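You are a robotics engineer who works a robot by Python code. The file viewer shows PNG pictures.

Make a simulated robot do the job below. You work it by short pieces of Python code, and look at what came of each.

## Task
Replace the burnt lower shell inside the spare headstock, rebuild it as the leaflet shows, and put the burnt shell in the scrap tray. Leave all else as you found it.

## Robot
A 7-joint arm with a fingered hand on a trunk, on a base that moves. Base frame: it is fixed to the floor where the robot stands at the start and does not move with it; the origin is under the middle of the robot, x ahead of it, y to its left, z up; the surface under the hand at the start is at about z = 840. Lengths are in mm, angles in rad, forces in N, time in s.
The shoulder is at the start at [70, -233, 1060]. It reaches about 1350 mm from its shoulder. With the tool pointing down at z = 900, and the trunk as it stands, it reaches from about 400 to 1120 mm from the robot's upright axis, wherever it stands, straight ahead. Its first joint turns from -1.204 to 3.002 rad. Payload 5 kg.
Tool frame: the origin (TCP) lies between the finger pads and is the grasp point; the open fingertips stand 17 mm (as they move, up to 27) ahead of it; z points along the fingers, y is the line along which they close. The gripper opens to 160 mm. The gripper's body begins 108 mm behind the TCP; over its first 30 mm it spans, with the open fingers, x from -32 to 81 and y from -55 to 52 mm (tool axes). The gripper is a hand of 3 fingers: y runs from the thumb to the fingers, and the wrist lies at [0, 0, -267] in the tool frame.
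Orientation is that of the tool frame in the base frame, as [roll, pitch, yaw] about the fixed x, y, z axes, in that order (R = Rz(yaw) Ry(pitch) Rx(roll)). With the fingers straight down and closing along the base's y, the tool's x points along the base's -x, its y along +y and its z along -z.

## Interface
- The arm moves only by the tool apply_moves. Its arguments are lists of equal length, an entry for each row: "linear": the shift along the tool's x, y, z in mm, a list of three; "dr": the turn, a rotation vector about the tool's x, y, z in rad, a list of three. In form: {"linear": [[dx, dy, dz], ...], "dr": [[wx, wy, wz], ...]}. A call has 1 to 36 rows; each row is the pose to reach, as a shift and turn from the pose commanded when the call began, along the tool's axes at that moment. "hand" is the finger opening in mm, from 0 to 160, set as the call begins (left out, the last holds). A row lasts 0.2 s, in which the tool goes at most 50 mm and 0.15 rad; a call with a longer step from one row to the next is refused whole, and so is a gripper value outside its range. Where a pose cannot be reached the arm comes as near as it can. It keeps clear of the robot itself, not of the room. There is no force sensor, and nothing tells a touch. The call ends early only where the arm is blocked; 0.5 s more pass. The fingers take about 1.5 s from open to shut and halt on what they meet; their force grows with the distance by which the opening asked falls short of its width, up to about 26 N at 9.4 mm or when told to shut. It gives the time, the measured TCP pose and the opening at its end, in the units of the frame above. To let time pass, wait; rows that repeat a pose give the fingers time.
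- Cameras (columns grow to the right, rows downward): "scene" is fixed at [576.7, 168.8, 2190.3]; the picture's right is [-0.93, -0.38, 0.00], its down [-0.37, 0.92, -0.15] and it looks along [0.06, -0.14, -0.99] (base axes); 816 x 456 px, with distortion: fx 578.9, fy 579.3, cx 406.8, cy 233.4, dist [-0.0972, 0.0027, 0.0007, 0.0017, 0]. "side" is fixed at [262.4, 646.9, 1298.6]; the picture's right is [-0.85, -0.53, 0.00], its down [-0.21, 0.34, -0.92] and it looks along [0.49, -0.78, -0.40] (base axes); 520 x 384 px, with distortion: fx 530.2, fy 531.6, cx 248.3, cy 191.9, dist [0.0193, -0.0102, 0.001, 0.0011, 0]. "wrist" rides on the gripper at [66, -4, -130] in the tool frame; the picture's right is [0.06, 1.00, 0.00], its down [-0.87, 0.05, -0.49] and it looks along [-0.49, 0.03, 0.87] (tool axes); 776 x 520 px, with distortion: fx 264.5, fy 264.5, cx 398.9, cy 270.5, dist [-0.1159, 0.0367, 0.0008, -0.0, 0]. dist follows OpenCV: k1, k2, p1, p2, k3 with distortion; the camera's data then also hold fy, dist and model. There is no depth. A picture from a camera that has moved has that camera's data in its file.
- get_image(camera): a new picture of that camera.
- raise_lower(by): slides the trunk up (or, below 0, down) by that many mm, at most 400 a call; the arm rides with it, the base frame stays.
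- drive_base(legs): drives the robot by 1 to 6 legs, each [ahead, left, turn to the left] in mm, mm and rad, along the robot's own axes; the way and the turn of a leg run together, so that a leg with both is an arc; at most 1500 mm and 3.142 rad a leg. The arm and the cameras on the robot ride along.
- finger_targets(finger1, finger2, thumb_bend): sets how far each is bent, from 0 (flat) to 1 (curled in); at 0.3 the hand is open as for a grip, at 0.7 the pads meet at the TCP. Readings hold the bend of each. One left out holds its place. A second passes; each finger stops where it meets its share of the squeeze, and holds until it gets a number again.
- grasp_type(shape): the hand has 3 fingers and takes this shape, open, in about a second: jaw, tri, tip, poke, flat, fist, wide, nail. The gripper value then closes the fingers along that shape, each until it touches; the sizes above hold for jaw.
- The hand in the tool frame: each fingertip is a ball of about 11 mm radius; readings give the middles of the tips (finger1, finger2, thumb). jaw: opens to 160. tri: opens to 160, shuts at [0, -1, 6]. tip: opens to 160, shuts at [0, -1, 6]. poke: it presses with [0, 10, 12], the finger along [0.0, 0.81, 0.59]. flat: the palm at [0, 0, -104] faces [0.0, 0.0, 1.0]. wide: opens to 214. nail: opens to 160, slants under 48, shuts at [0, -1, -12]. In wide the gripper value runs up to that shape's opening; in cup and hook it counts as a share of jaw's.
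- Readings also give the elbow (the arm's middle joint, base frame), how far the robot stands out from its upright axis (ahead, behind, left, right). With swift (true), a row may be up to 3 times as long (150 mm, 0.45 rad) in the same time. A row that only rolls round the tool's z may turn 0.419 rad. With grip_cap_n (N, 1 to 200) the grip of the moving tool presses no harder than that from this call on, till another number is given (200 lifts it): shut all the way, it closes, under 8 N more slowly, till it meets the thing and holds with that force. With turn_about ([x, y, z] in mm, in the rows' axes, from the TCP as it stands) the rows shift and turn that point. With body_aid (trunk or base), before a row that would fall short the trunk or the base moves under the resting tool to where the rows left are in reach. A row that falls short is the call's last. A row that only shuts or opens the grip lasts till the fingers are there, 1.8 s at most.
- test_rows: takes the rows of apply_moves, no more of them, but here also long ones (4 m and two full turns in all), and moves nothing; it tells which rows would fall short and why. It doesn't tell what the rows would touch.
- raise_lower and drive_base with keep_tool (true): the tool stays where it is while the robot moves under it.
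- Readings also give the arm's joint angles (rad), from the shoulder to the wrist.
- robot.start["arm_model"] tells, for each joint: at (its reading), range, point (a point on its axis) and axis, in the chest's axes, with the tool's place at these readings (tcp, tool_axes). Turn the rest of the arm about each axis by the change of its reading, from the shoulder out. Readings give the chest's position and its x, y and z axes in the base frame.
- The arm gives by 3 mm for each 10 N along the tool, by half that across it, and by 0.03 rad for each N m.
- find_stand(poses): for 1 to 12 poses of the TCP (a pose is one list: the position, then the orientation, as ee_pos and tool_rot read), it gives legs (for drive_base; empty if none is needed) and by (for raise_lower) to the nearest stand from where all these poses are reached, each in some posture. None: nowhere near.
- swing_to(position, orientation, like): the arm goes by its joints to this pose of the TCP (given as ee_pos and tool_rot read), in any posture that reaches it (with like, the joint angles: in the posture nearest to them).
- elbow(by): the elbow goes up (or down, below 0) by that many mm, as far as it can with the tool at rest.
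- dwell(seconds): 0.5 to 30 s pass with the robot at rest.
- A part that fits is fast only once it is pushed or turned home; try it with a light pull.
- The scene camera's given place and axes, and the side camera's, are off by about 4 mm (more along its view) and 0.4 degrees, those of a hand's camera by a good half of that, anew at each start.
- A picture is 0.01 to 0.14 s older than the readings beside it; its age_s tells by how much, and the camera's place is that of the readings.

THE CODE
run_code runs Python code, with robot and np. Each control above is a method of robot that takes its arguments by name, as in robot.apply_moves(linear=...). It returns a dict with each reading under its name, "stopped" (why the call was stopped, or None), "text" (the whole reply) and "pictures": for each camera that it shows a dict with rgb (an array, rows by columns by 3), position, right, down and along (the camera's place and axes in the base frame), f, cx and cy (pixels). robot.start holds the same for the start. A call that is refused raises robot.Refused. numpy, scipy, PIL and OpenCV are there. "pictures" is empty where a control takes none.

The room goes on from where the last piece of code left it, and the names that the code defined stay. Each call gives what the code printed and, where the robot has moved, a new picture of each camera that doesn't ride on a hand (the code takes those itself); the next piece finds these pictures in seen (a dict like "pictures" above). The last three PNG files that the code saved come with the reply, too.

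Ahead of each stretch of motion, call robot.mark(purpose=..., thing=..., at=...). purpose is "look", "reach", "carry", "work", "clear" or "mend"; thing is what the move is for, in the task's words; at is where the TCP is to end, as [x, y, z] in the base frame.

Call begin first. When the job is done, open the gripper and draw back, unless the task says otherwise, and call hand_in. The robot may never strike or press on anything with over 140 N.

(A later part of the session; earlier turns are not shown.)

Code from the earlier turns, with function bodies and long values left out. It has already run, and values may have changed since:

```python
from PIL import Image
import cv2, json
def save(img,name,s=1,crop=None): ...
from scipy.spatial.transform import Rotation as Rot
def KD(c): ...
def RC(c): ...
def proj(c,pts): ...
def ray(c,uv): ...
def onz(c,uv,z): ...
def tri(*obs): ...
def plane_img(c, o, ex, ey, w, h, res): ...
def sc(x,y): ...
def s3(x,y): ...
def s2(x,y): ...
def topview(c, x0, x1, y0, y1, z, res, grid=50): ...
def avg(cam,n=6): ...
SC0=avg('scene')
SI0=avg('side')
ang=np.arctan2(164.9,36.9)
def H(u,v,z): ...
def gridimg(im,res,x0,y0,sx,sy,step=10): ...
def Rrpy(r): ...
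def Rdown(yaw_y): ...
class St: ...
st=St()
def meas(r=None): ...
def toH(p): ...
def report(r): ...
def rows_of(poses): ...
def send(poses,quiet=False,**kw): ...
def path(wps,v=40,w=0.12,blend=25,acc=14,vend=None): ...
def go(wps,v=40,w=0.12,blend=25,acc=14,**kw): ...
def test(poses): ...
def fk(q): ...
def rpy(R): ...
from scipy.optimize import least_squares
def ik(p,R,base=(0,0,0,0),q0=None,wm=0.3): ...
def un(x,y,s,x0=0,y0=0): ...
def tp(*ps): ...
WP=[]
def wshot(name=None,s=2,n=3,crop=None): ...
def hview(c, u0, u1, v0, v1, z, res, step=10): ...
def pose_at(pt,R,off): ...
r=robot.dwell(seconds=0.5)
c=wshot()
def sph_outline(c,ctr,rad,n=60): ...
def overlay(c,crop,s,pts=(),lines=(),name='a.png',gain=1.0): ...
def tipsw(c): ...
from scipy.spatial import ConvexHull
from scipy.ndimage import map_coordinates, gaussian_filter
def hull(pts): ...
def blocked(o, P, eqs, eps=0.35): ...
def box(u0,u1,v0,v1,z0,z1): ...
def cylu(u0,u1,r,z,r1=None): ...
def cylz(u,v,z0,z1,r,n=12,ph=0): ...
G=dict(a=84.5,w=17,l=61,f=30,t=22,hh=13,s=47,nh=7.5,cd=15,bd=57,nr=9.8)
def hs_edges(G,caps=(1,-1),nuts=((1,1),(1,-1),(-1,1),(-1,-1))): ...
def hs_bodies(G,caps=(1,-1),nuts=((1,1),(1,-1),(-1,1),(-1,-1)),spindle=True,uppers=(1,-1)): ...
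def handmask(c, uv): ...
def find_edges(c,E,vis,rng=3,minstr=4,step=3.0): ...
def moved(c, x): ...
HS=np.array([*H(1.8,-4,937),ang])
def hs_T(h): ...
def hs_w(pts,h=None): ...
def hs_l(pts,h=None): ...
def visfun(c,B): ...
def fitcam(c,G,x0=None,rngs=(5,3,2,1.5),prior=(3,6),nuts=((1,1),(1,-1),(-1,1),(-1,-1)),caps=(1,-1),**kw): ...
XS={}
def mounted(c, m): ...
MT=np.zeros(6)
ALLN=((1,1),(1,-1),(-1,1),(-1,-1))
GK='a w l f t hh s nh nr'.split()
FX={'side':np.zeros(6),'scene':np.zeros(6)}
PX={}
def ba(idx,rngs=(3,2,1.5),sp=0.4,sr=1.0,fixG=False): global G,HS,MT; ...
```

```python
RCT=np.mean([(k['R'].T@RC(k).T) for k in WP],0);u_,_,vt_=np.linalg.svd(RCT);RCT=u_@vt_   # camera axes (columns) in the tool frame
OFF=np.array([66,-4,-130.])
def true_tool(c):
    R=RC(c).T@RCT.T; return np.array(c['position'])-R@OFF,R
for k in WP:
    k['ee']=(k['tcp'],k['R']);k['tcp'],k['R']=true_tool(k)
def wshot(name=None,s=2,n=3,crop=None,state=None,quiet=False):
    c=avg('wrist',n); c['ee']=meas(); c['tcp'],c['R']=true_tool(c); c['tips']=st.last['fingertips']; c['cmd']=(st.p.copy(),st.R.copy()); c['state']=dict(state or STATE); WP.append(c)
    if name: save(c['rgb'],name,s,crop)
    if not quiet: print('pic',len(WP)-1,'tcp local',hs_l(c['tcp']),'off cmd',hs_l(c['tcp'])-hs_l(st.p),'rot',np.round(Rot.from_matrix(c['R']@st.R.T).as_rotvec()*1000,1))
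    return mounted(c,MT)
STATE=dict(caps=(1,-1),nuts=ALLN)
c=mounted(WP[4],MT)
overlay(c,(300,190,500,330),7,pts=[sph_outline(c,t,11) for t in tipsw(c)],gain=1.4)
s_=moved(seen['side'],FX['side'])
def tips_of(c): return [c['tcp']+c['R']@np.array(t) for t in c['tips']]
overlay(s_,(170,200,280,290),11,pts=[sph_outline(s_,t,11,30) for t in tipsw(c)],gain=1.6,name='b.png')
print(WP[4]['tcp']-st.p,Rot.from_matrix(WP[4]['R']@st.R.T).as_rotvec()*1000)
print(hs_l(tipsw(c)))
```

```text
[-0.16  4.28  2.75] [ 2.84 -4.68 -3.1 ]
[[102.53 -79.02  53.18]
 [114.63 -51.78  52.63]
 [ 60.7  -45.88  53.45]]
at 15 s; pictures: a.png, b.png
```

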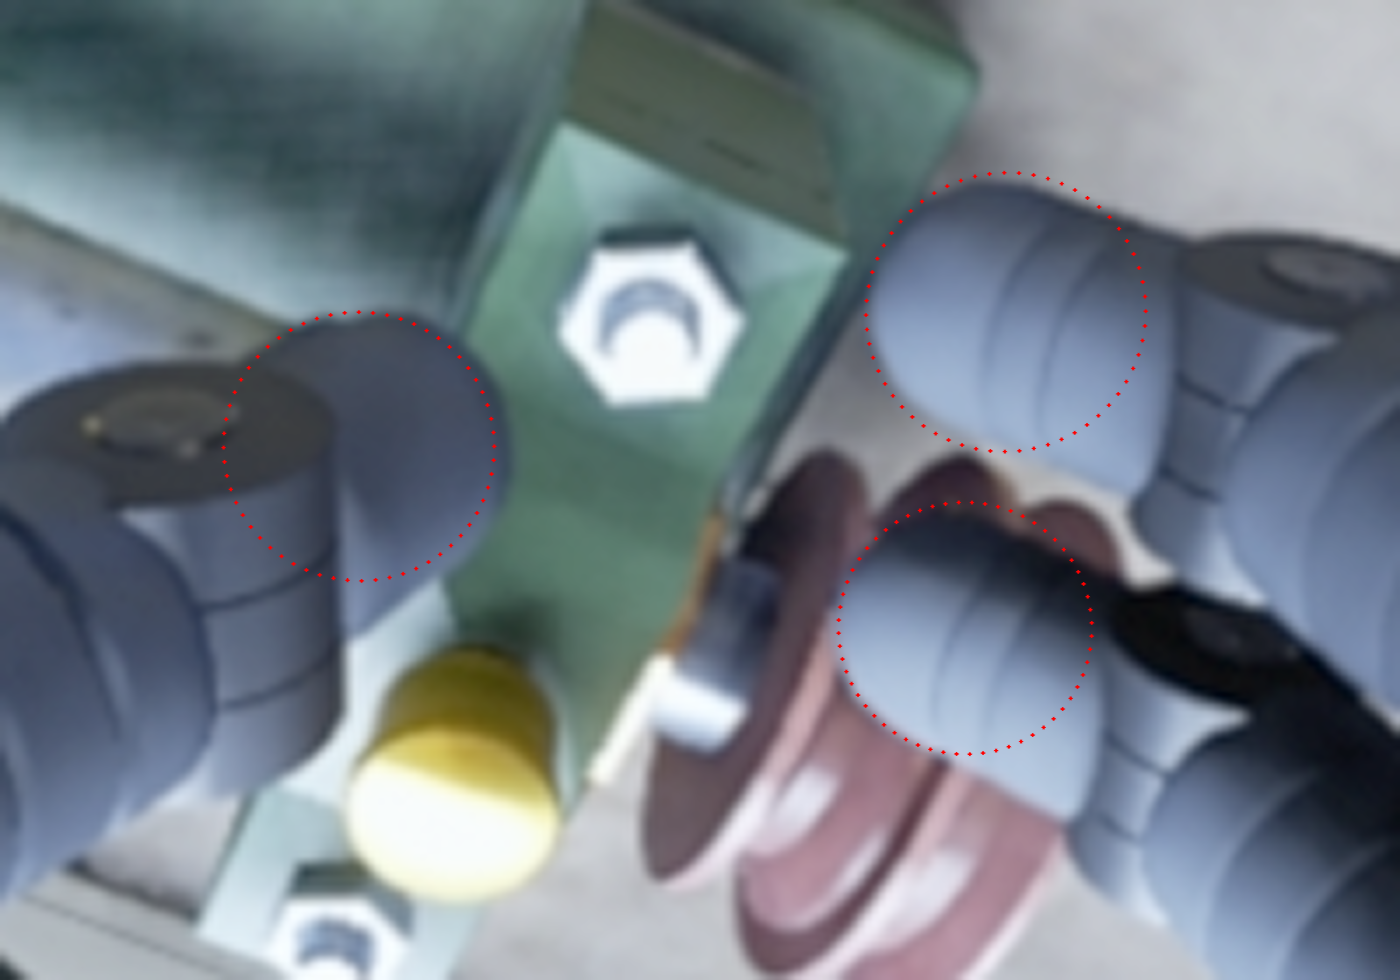

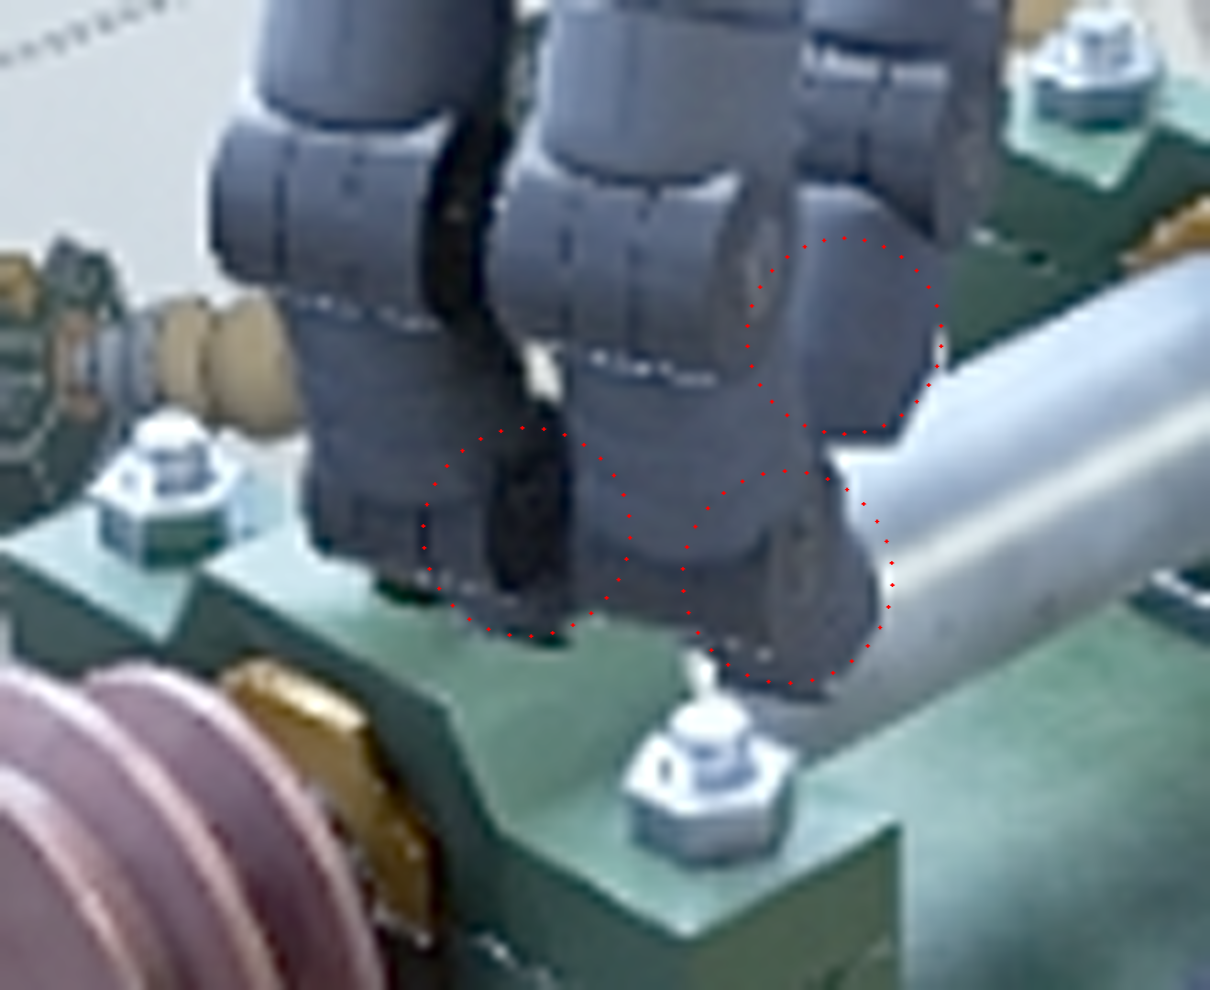

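```python
def in_tool_plane(c,uv,axis,val):
    o,d=ray(c,uv);o=c['R'].T@(o-c['tcp']);d=c['R'].T@d
    return o+d*(val-o[axis])/d[axis]
c=mounted(WP[4],MT)
print('f1 distal knuckle',in_tool_plane(c,un(1330,268,7,300,190),0,27),'thumb',in_tool_plane(c,un(160,425,7,300,190),0,13))
c2=mounted(WP[2],MT)
print('nail60 f1',in_tool_plane(c2,s2(1052,472),0,27),in_tool_plane(c2,s2(1210,558),0,28),'thumb',in_tool_plane(c2,s2(566,508),0,13),in_tool_plane(c2,s2(385,585),0,15),WP[2]['tips'])
c0=mounted(WP[0],MT)
print('open f1',in_tool_plane(c0,s2(1152,482),0,27),in_tool_plane(c0,s2(1205,557),0,28),'thumb',in_tool_plane(c0,s2(455,492),0,13),in_tool_plane(c0,s2(425,580),0,15))
def toolview(c,x,y0,y1,z0,z1,res):
    im=plane_img(c,c['tcp']+c['R']@np.array([x,y0,z0]),c['R'][:,1],c['R'][:,2],y1-y0,z1-z0,res)
    im=(255*(im/255.)**(1/1.4)).astype(np.uint8)
    return gridimg(im,res,y0,z0,1,1,10)
save(toolview(c,20,-90,90,-80,30,0.15),'a.png')
```

```text
f1 distal knuckle [ 27.    41.45 -13.61] thumb [ 13.   -37.18 -18.88]
nail60 f1 [ 27.    56.58 -20.78] [ 28.    68.44 -59.14] thumb [ 13.   -54.22 -24.38] [ 15.   -72.76 -60.19] [[15.2, 39.5, -2.3], [-15.5, 40.3, -2.0], [0.6, -42.2, -3.8]]
open f1 [ 27.    81.12 -22.37] [ 28.    67.66 -58.88] thumb [ 13.   -84.27 -18.65] [ 15.   -66.72 -58.04]
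at 15 s; pictures: a.png
```

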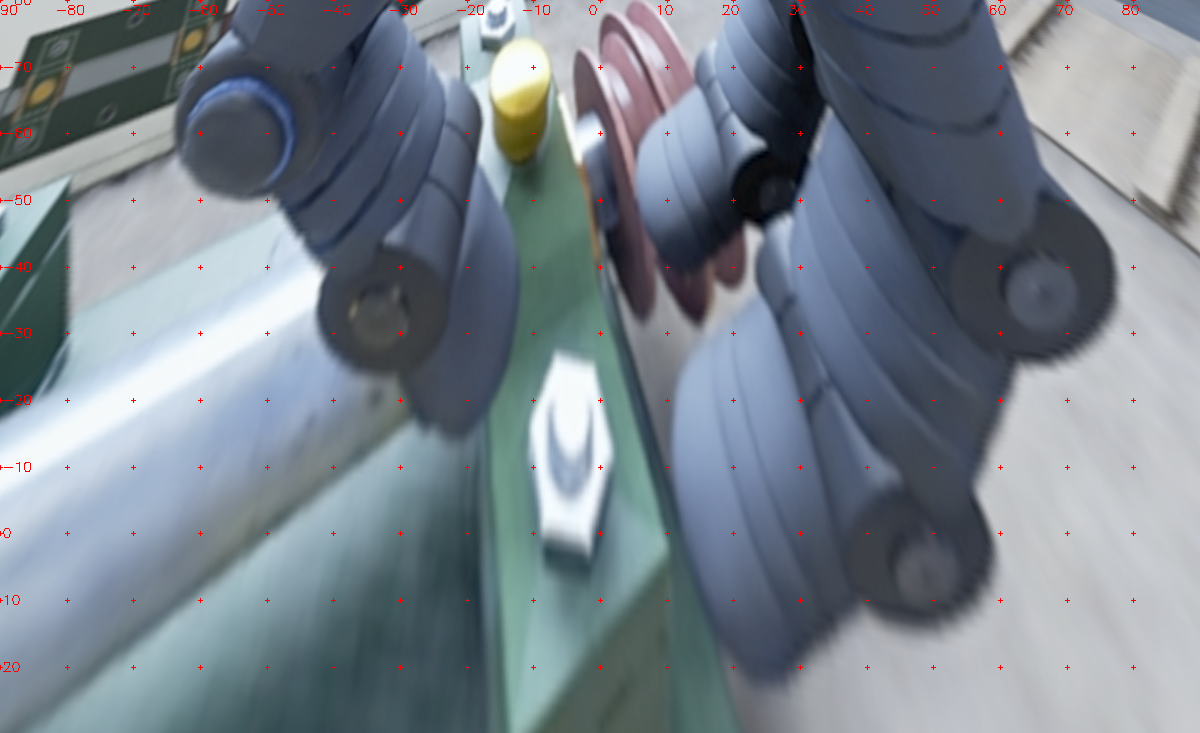

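```python
st.p=st.p+np.array([-0.2,4.4,2.75]); st.R=Rot.from_rotvec([0,0,-0.004]).as_matrix()@st.R
G.update(a=84.9,s=48,w=17,l=62,nh=8)
def Rh(deg): return Rdown(HS[3]+np.radians(deg))     # tool y turned deg (ccw from above) from +u
def nutp(e,k,h): return hs_w([e*G['a'],k*G['s'],h])
OF2=np.array([-7.5,-1.0,6.0])
robot.mark(purpose='reach',thing='cap nut, pulley end, near side',at=pose_at(nutp(1,-1,12),Rh(22.6),OF2)[0].tolist())
go([pose_at(nutp(1,-1,12),Rh(22.6),OF2)],hand=24,v=15,acc=7)
c=wshot()
print(hs_l(tipsw(c))-[G['a'],-G['s'],0])
def sidecam(n=3): return moved(avg('side',n),FX['side'])
s_=sidecam()
overlay(c,(320,200,490,330),7,pts=[sph_outline(c,t,11) for t in tipsw(c)],gain=1.4)
overlay(s_,(190,230,280,300),13,pts=[sph_outline(s_,t,11,30) for t in tipsw(c)],gain=1.6,name='b.png')
```

```text
t 16.0 pos [570.1 181.  952. ] H [ 85.25 -57.3  952.  ] err [ 0.54  0.36 -0.84] rot err [2.6 0.5 6. ] open 23.0 stop None
   tips [[14.5, 23.5, 7.2], [-14.7, 22.0, 7.2], [0.4, -24.4, 4.7]] q [1.885, 0.447, -2.084, 2.194, -1.108, 0.019, 1.497]
pic 5 tcp local [ 83.95 -53.17  17.86] off cmd [ 1.    2.14 -0.14] rot [ 2.  -1.   4.5]
[[ 15.08 -27.65  10.68]
 [ 25.04  -0.16  10.72]
 [-23.58   3.94  13.12]]
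at 16 s; pictures: scene, side, a.png, b.png
```

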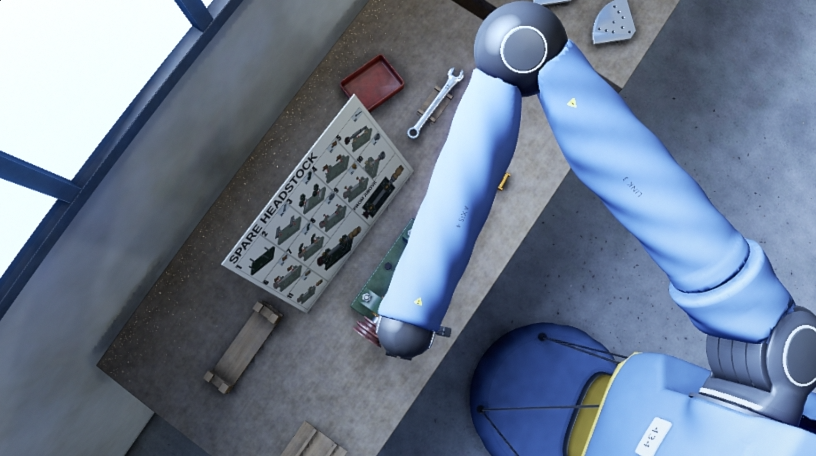

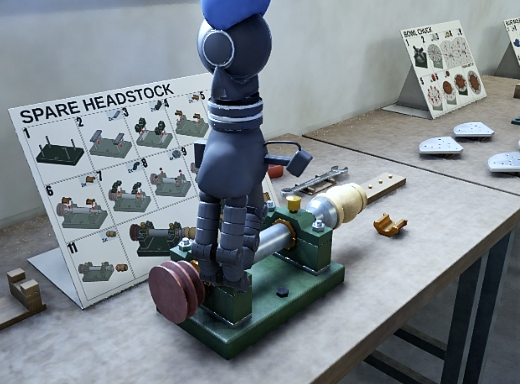

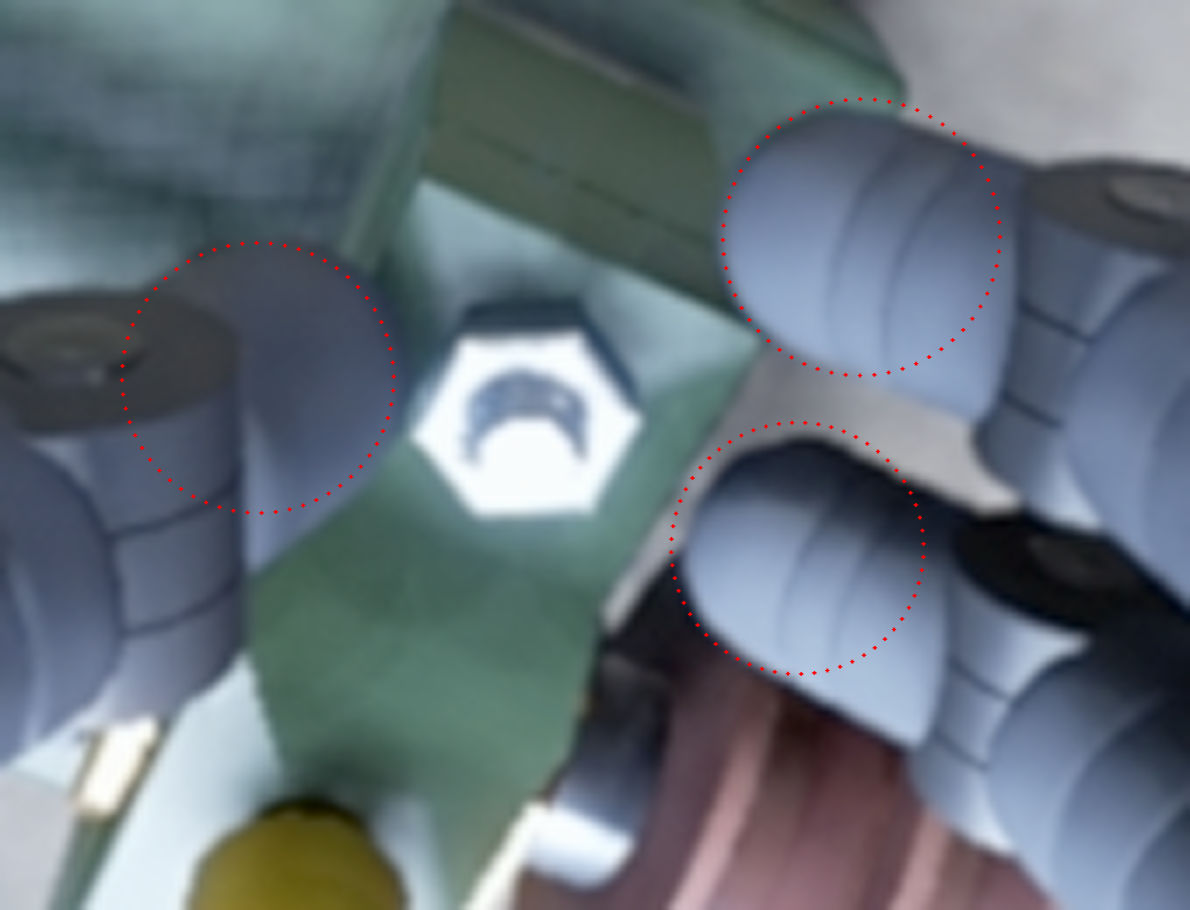

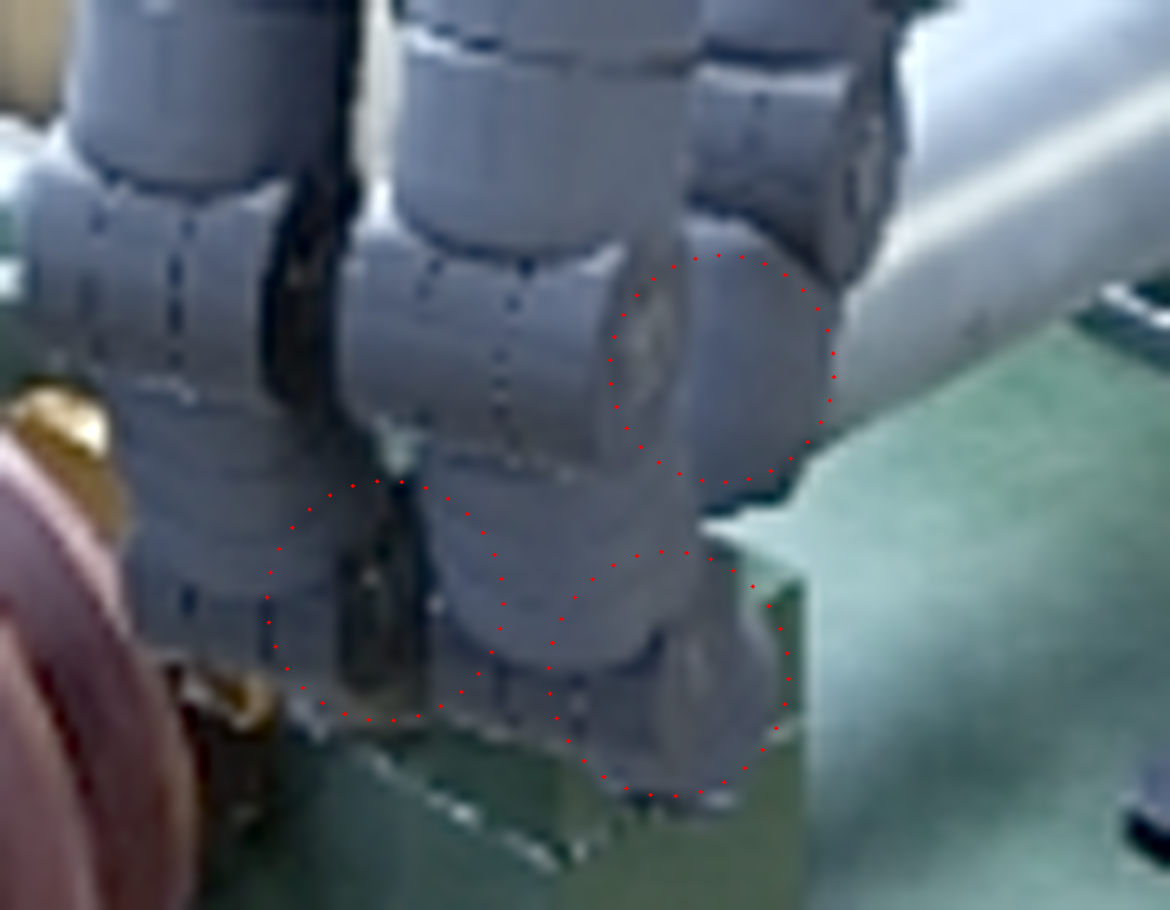

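```python
def locate(c,show=None,**kw):
    s_=dict(c['state']);s_.update(kw)
    x,ob,md=fitcam(c,G,rngs=(3,2,1.5),prior=(1.0,1.5),**s_)
    cc=moved(c,x);Rr=Rot.from_rotvec(x[3:]/1000).as_matrix()
    cc['tcp']=cc['position']+Rr@(c['tcp']-c['position']);cc['R']=Rr@c['R']
    print('  fit: tcp shift',hs_l(cc['tcp'])-hs_l(c['tcp']),'rot',x[3:],'n',len(ob[0]),'md',round(md,2))
    return cc
cc=locate(c)
corr=np.array([0,0,0.])-(cc['tcp']-st.p)*np.array([1,1,0])*0.8
print(corr)
robot.mark(purpose='work',thing='cap nut, pulley end, near side',at=st.p.tolist())
p0=st.p+corr
send([(p0,st.R)]*4,hand=0)
c=wshot();cc=locate(c)
print(hs_l(tipsw(cc))-[G['a'],-G['s'],0])
overlay(cc,(320,200,490,330),6,pts=[sph_outline(cc,t,11) for t in tipsw(cc)],gain=1.4)
```

```text
fit: tcp shift [ 0.61 -1.38  0.84] rot [-0.73  1.38 -0.04] n 446 md 0.21
[-0.88 -1.13  0.  ]
t 17.2 pos [569.7 178.5 952.8] H [ 82.72 -57.14 952.8 ] err [ 1.02 -1.01 -0.04] rot err [0.4 1.1 3. ] open 8.5 stop None
   tips [[14.8, 6.6, 4.3], [-14.8, 19.4, 6.4], [-0.3, -17.7, 4.9]] q [1.887, 0.447, -2.084, 2.194, -1.112, 0.019, 1.499]
pic 6 tcp local [ 82.15 -54.35  18.71] off cmd [0.5  1.57 0.71] rot [0.6 0.9 4.3]
  fit: tcp shift [0.44 0.23 0.47] rot [-0.83 -1.77 -1.05] n 400 md 0.26
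[[ -1.96 -22.31  14.87]
 [ 21.31   0.02  12.79]
 [-18.51   1.02  14.29]]
at 17 s; pictures: scene, side, a.png
```

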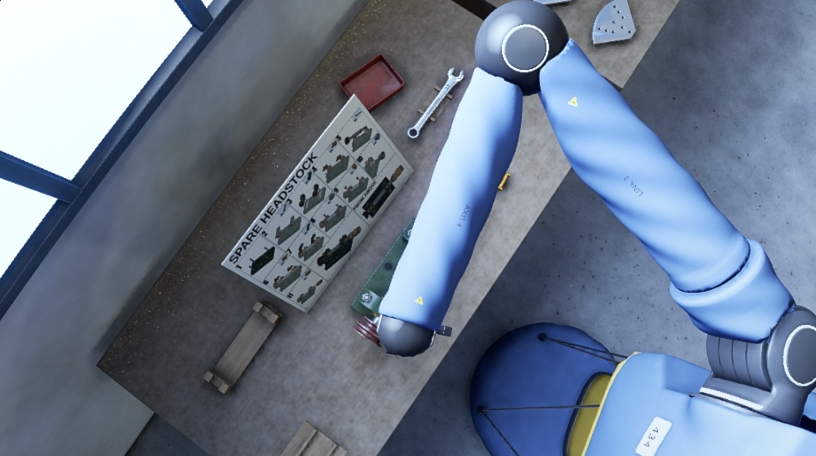

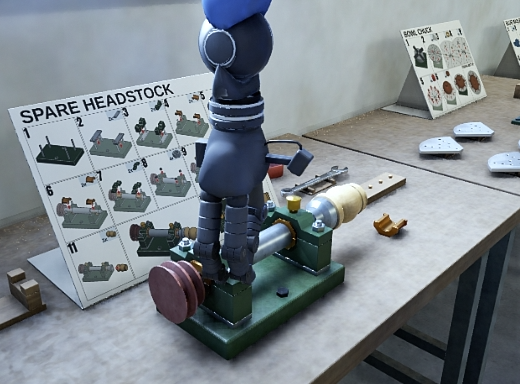

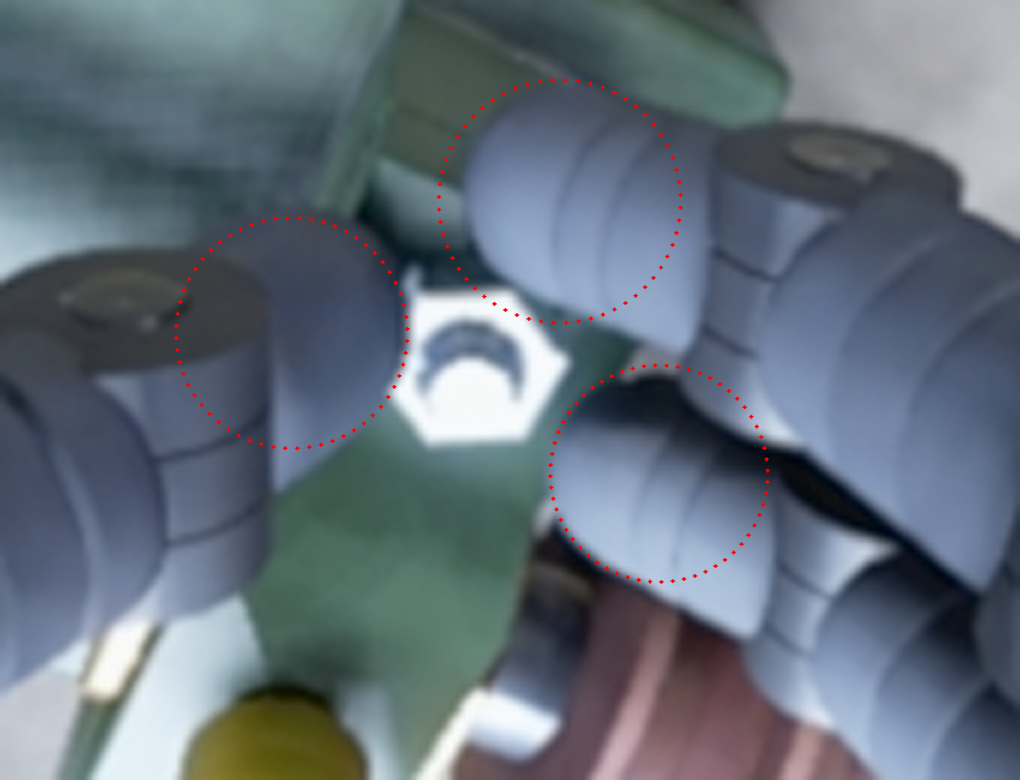

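```python
p0=st.p+[0,0,1.5]
send([(p0,st.R)]*2)
c=wshot();cc=locate(c)
print(hs_l(tipsw(cc))-[G['a'],-G['s'],0],st.last['bend'])
overlay(cc,(320,200,490,330),6,pts=[sph_outline(cc,t,11) for t in tipsw(cc)],gain=1.4)
```

```text
t 17.9 pos [569.4 178.1 953. ] H [ 82.26 -57.35 953.  ] err [ 0.72 -1.41 -1.34] rot err [ 1.7 -0.7 -4. ] open 7.3 stop None
   tips [[15.0, 5.1, 4.1], [-15.0, 18.8, 6.2], [0.0, -16.0, 5.7]] q [1.887, 0.449, -2.082, 2.196, -1.112, 0.019, 1.508]
pic 7 tcp local [ 81.54 -54.64  17.97] off cmd [-0.11  1.28 -1.53] rot [ 2.1 -1.1 -4.1]
  fit: tcp shift [0.16 0.43 1.53] rot [-0.31  0.07 -0.2 ] n 390 md 0.27
[[ -4.18 -22.01  15.38]
 [ 19.91   0.52  13.35]
 [-17.99  -0.11  13.77]] [0.72, 0.66, 0.68]
at 18 s; pictures: scene, side, a.png
```

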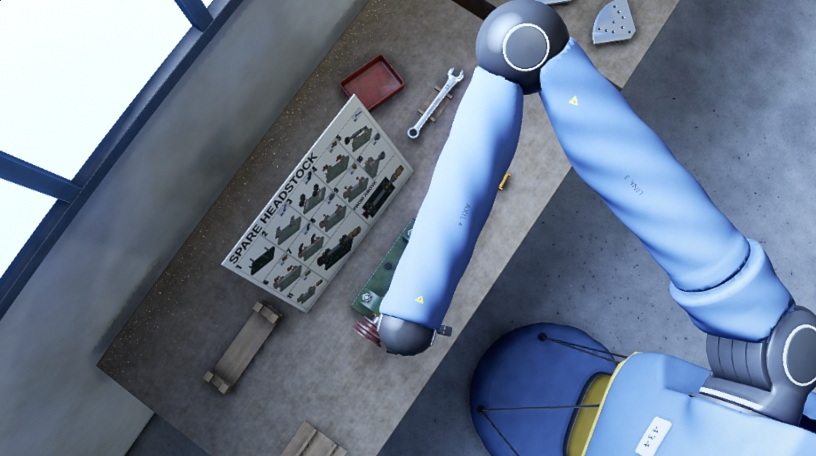

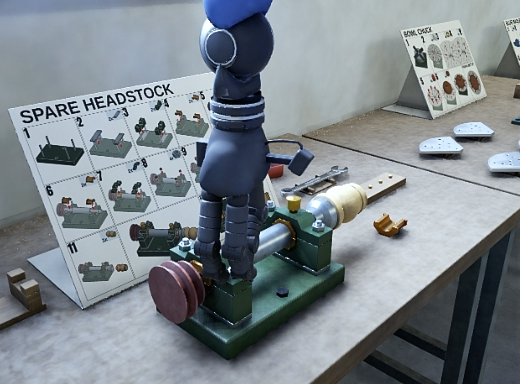

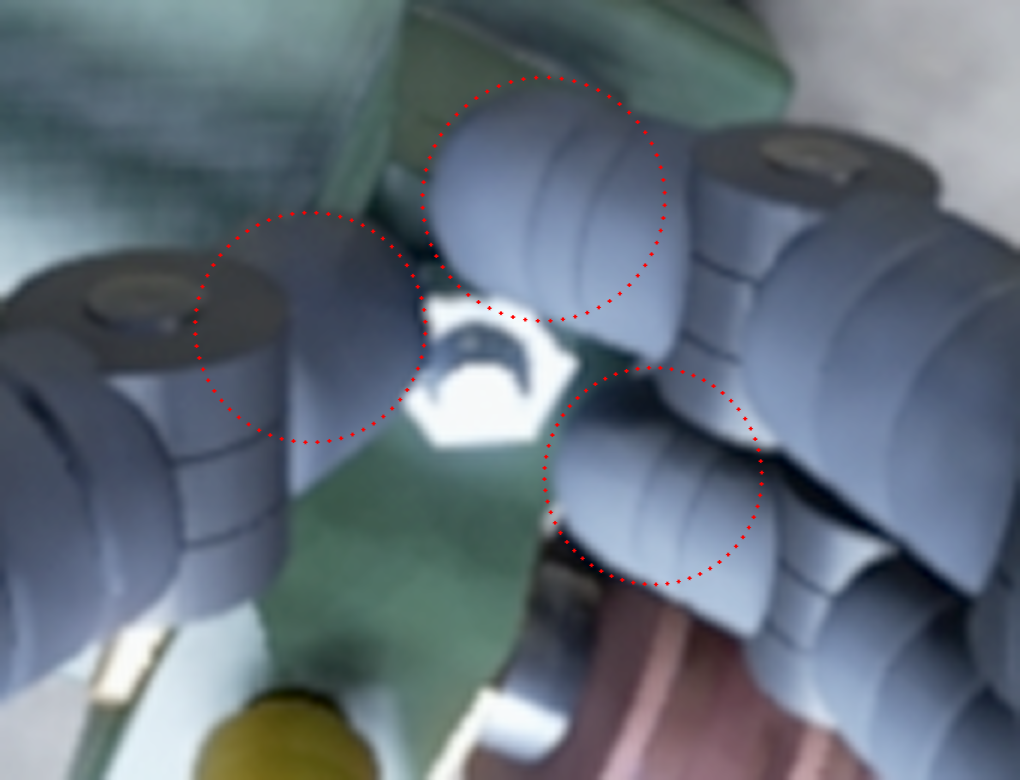

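```python
robot.mark(purpose='mend',thing='cap nut, pulley end, near side',at=st.p.tolist())
p0=st.p+[0,0,0.3]
send([(p0,st.R)]*2,hand=20)
send([(p0,st.R)]*3,hand=0)
c=wshot();cc=locate(c)
print(hs_l(tipsw(cc))-[G['a'],-G['s'],0],st.last['bend'])
overlay(cc,(320,200,490,330),6,pts=[sph_outline(cc,t,11) for t in tipsw(cc)],gain=1.4)
```

```text
t 19.1 pos [569.1 179.2 953. ] H [ 83.27 -57.88 953.  ] err [ 0.42 -0.31 -1.64] rot err [ 0.8 -0.9  4. ] open 21.1 stop None
   tips [[14.4, 19.8, 6.0], [-15.3, 21.2, 6.0], [-0.5, -22.0, 5.3]] q [1.887, 0.45, -2.082, 2.197, -1.11, 0.019, 1.499]
t 20.4 pos [569.2 178.9 952.9] H [ 83.   -57.72 952.9 ] err [ 0.52 -0.61 -1.74] rot err [1.6 0.3 3. ] open 12.5 stop None
   tips [[15.0, 5.1, 3.4], [-15.8, 18.5, 5.9], [-0.3, -17.7, 3.7]] q [1.887, 0.45, -2.082, 2.197, -1.11, 0.017, 1.499]
pic 8 tcp local [ 82.86 -55.44  18.06] off cmd [ 1.21  0.48 -1.74] rot [ 1.1 -1.3  3.7]
  fit: tcp shift [-0.48  0.53  1.03] rot [-0.04  0.44 -0.27] n 385 md 0.23
[[ -3.62 -22.71  15.68]
 [ 20.67   0.5   13.23]
 [-18.71   0.23  15.38]] [0.72, 0.66, 0.66]
at 20 s; pictures: scene, side, a.png
```

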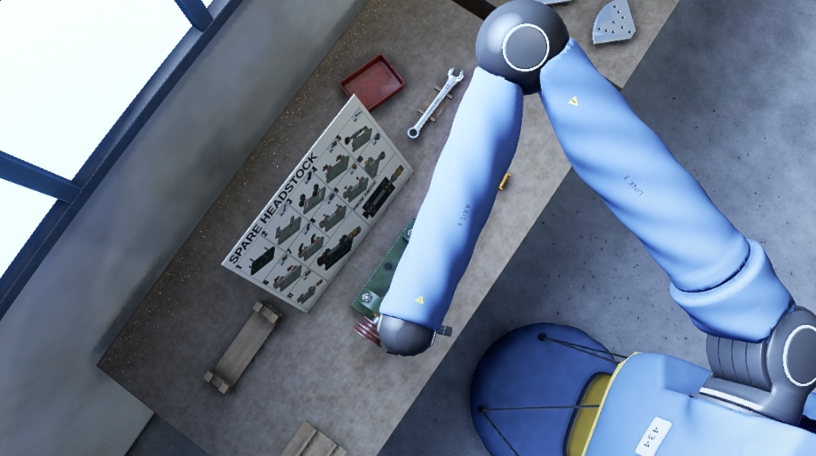

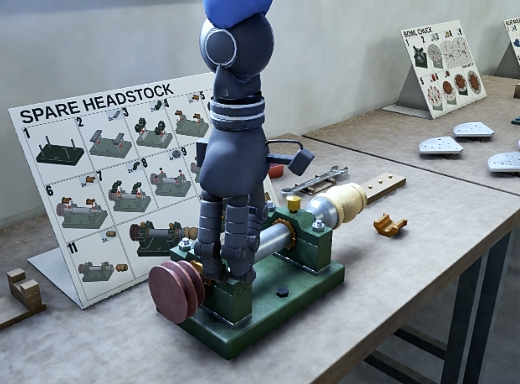

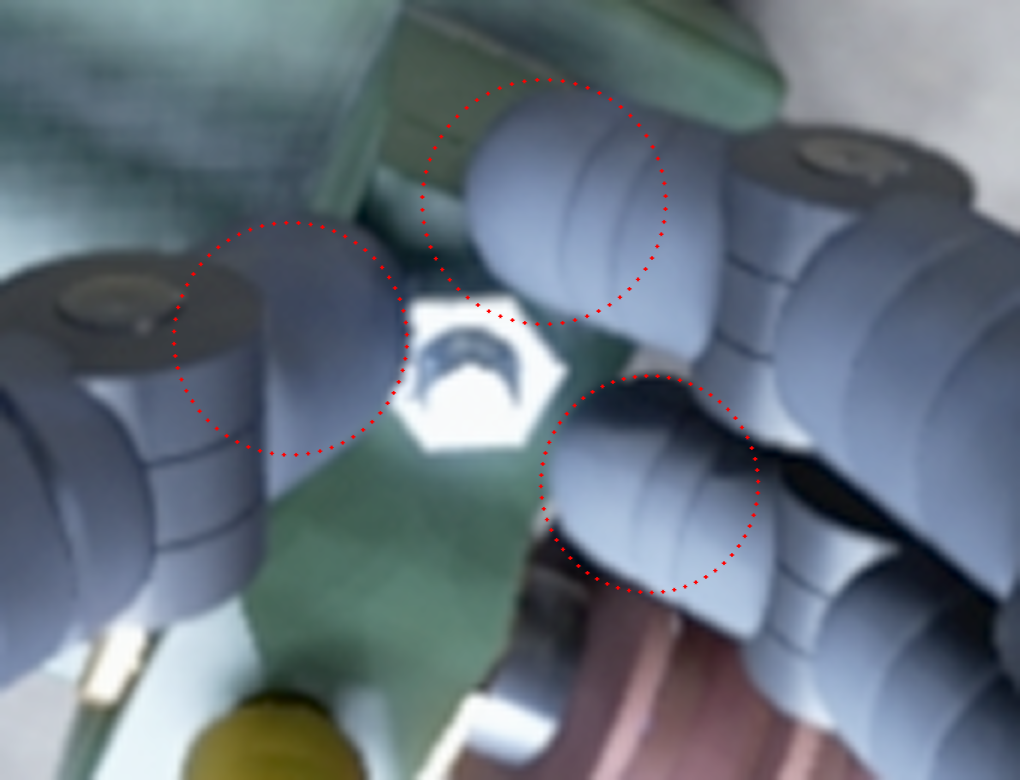

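```python
p0=st.p+[0,0,1.6]
send([(p0,st.R)]*2,hand=20,quiet=True)
send([(p0,st.R)]*4,hand=0)
c=wshot();cc=locate(c)
print(hs_l(tipsw(cc))-[G['a'],-G['s'],0],st.last['bend'])
overlay(cc,(320,200,490,330),6,pts=[sph_outline(cc,t,11) for t in tipsw(cc)],gain=1.4)
```

```text
t 23.3 pos [569.5 178.1 954.7] H [ 82.28 -57.25 954.7 ] err [ 0.82 -1.41 -1.54] rot err [-2.2 -2.4 -1. ] open 7.3 stop None
   tips [[14.7, -2.3, 1.0], [-15.4, 19.7, 7.2], [0.8, -15.2, 5.4]] q [1.888, 0.449, -2.08, 2.197, -1.115, 0.019, 1.506]
pic 9 tcp local [ 80.73 -53.34  20.85] off cmd [-0.92  2.57 -0.55] rot [ 0.4 -2.8 -1.6]
  fit: tcp shift [ 0.19 -0.4  -0.15] rot [-1.3   0.38 -1.35] n 380 md 0.23
[[-11.71 -18.45  19.67]
 [ 20.11   0.99  13.51]
 [-18.33  -0.67  15.32]] [0.76, 0.65, 0.68]
at 23 s; pictures: scene, side, a.png
```

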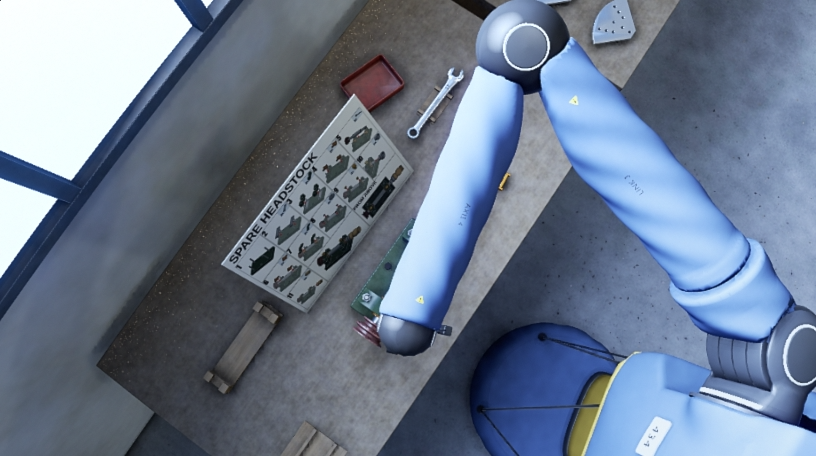

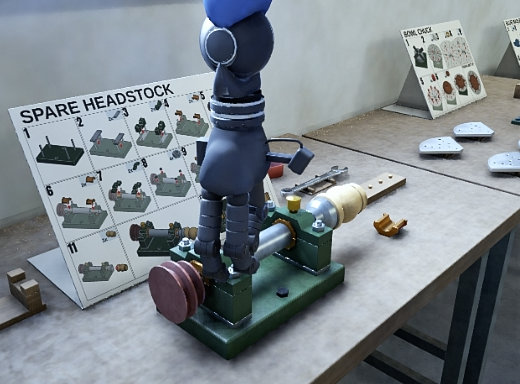

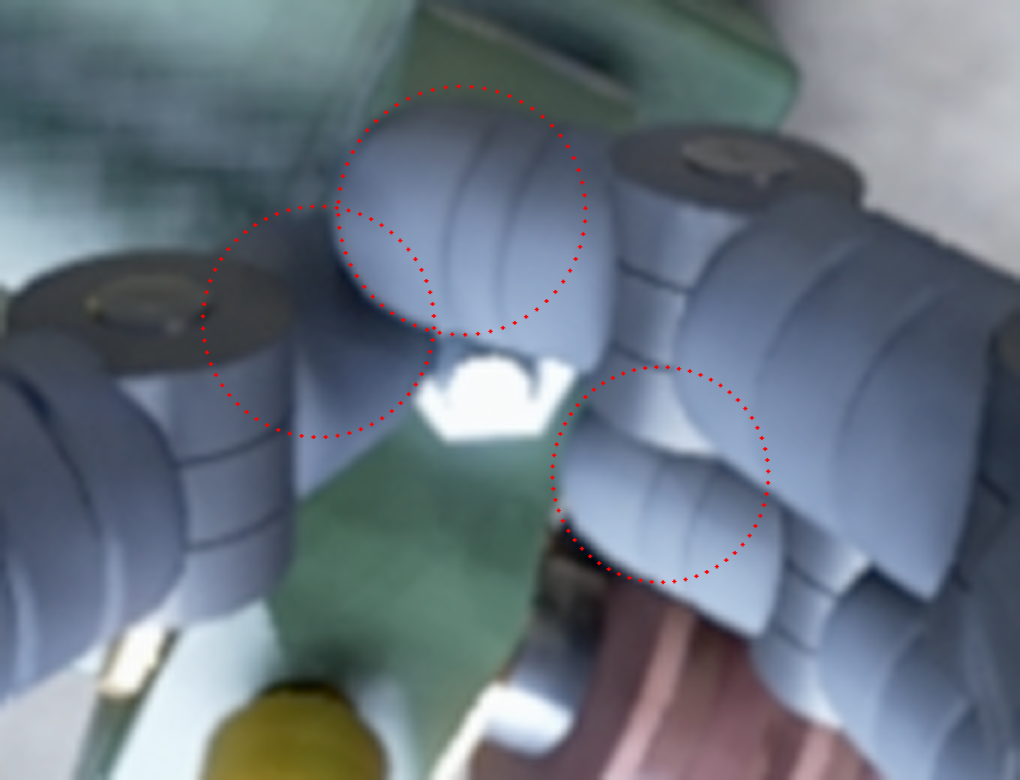

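```python
def orbit(ctr,deg,n,dz=0,p=None,R=None):
    p=st.p if p is None else p;R=st.R if R is None else R;out=[]
    for i in range(1,n+1):
        Rz=Rot.from_euler('z',np.radians(deg)*i/n).as_matrix()
        out.append((ctr+Rz@(p-ctr)+[0,0,dz*i/n],Rz@R))
    return out
robot.mark(purpose='work',thing='cap nut, pulley end, near side',at=st.p.tolist())
send(orbit(nutp(1,-1,0),28,4))
c=wshot();cc=locate(c,nuts=((1,1),(-1,1),(-1,-1)))
print(hs_l(tipsw(cc))-[G['a'],-G['s'],0],st.last['bend'])
def lview(c,u0,u1,v0,v1,z,res,step=10,gain=1.2):
    M,o=hs_T(HS);im=plane_img(c,hs_w([u0,v0,z]),M[:,0],M[:,1],u1-u0,v1-v0,res)
    im=(255*(im/255.)**(1/gain)).astype(np.uint8)
    return gridimg(im,res,u0,v0,1,1,step) if step else im
save(lview(cc,45,125,-85,-15,8,0.1),'a.png')
s_=sidecam();save(s_['rgb'],'b.png',10,(190,230,280,300))
```

```text
t 24.5 pos [573.7 172.6 953.6] H [ 77.83 -51.95 953.6 ] err [ 3.35 -3.12 -2.64] rot err [   1.7   -3.7 -155.7] open 7.3 stop None
   tips [[15.8, -6.3, -0.3], [-15.2, 23.6, 8.5], [0.0, -16.8, 5.4]] q [1.908, 0.456, -2.098, 2.197, -1.098, 0.026, 1.157]
pic 10 tcp local [ 76.62 -48.45  20.88] off cmd [-1.7   5.02 -0.52] rot [   2.    -4.4 -154.2]
  fit: tcp shift [ 0.43 -0.57  0.22] rot [-4.57 -0.26 -1.26] n 313 md 0.35
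[[-23.06  -8.63  21.39]
 [ 19.87  -5.32  12.53]
 [-20.4   10.18  15.78]] [0.77, 0.63, 0.68]
at 25 s; pictures: scene, side, a.png, b.png
```

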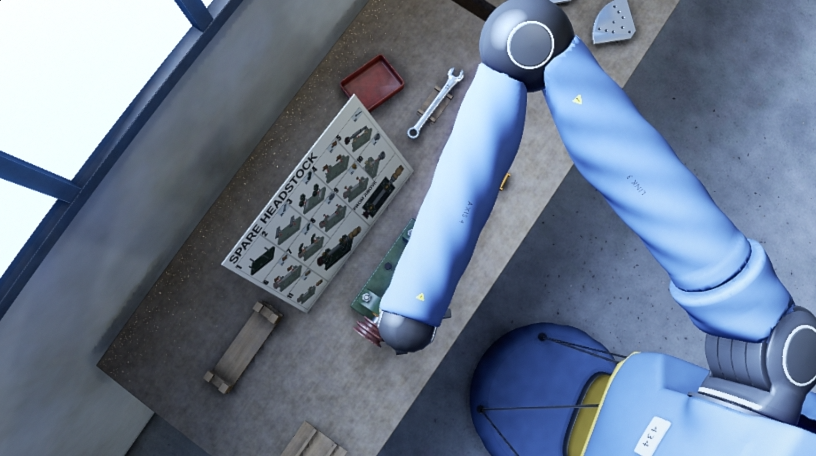

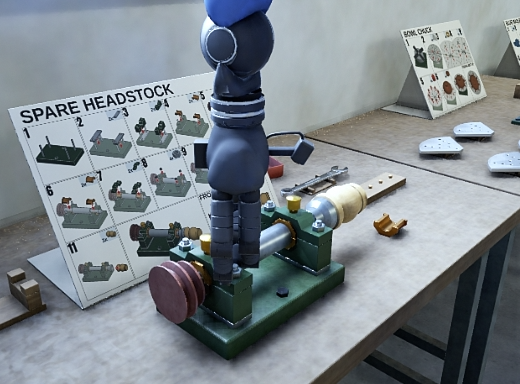

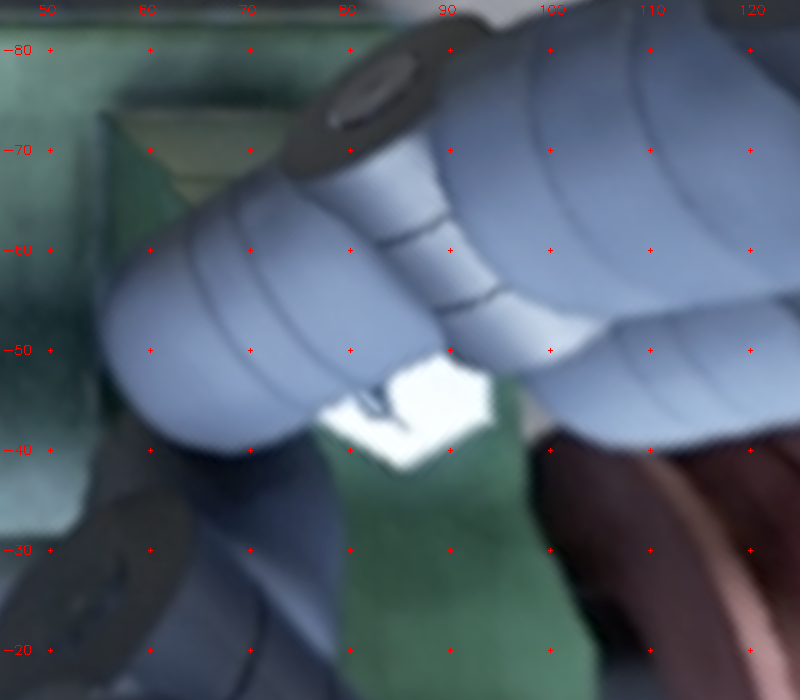

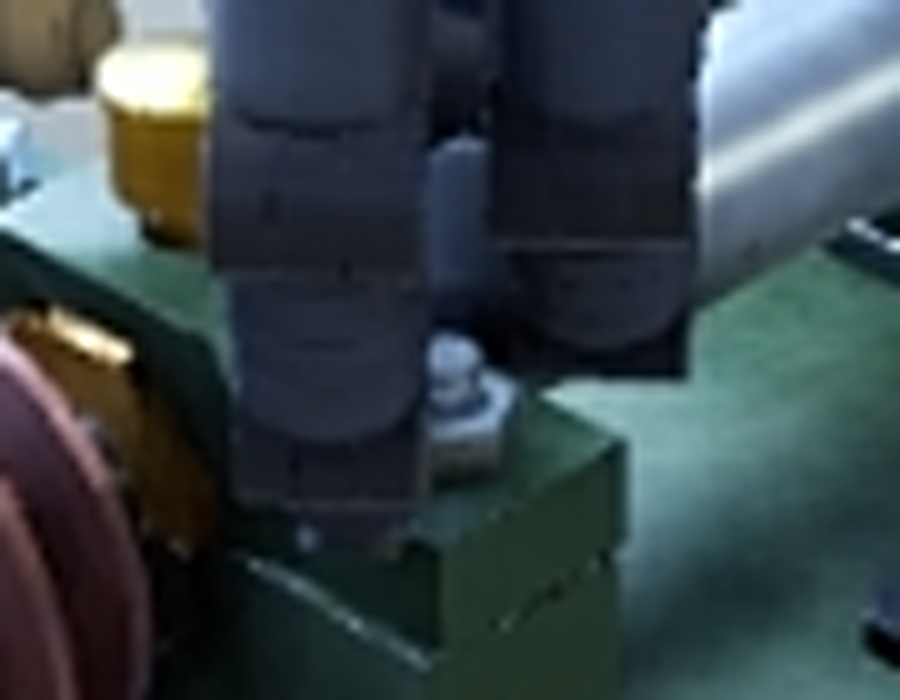

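```python
robot.mark(purpose='mend',thing='cap nut, pulley end, near side',at=(st.p+[0,0,48]).tolist())
R1=Rot.from_euler('z',np.radians(-9)).as_matrix()@st.R
send([(st.p,R1)]*2,hand=26)
go([pose_at(nutp(1,-1,60),Rh(22.6),OF2)],v=20,acc=10)
r=robot.grasp_type(shape='nail');st.last=r
send([(st.p,st.R)],hand=24)
c=wshot();cc=locate(c)
print(st.last['bend'])
s_=sidecam()
overlay(cc,(300,190,520,340),6,pts=[sph_outline(cc,t,11) for t in tipsw(cc)],gain=1.4)
overlay(s_,(180,180,280,280),11,pts=[sph_outline(s_,t,11,30) for t in tipsw(cc)],gain=1.6,name='b.png')
```

```text
t 25.4 pos [569.8 176.1 954.1] H [ 80.4  -56.52 954.1 ] err [-0.55  0.38 -2.14] rot err [-4.  -2.2 -8.6] open 26.2 stop None
   tips [[14.6, 22.2, 6.4], [-14.9, 22.3, 5.9], [0.2, -26.1, 5.1]] q [1.904, 0.45, -2.093, 2.201, -1.105, 0.026, 1.182]
t 26.8 pos [570.4 180.9 998.7] H [ 85.21 -56.98 998.7 ] err [ 0.84  0.26 -2.14] rot err [-1.7 -5.4  1. ] open 26.2 stop None
   tips [[14.5, 23.3, 6.1], [-14.9, 22.3, 5.9], [0.8, -25.6, 4.9]] q [1.951, 0.459, -2.042, 2.22, -1.141, 0.089, 1.524]
t 30.8 pos [570.3 180.5 998.4] H [ 84.8  -56.99 998.4 ] err [ 0.74 -0.14 -2.44] rot err [-1.7 -5.4  1. ] open 24.0 stop None
   tips [[14.6, 21.9, -10.8], [-14.5, 21.7, -11.1], [0.0, -24.3, -14.4]] q [1.95, 0.459, -2.042, 2.218, -1.141, 0.091, 1.522]
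pic 11 tcp local [ 82.06 -54.92  65.29] off cmd [-0.88  0.39 -0.71] rot [-4.6 -6.1  2.8]
  fit: tcp shift [1.79 0.46 0.98] rot [ 0.71  0.27 -2.28] n 339 md 0.23
[0.69, 0.7, 0.55]
at 31 s; pictures: scene, side, a.png, b.png
```

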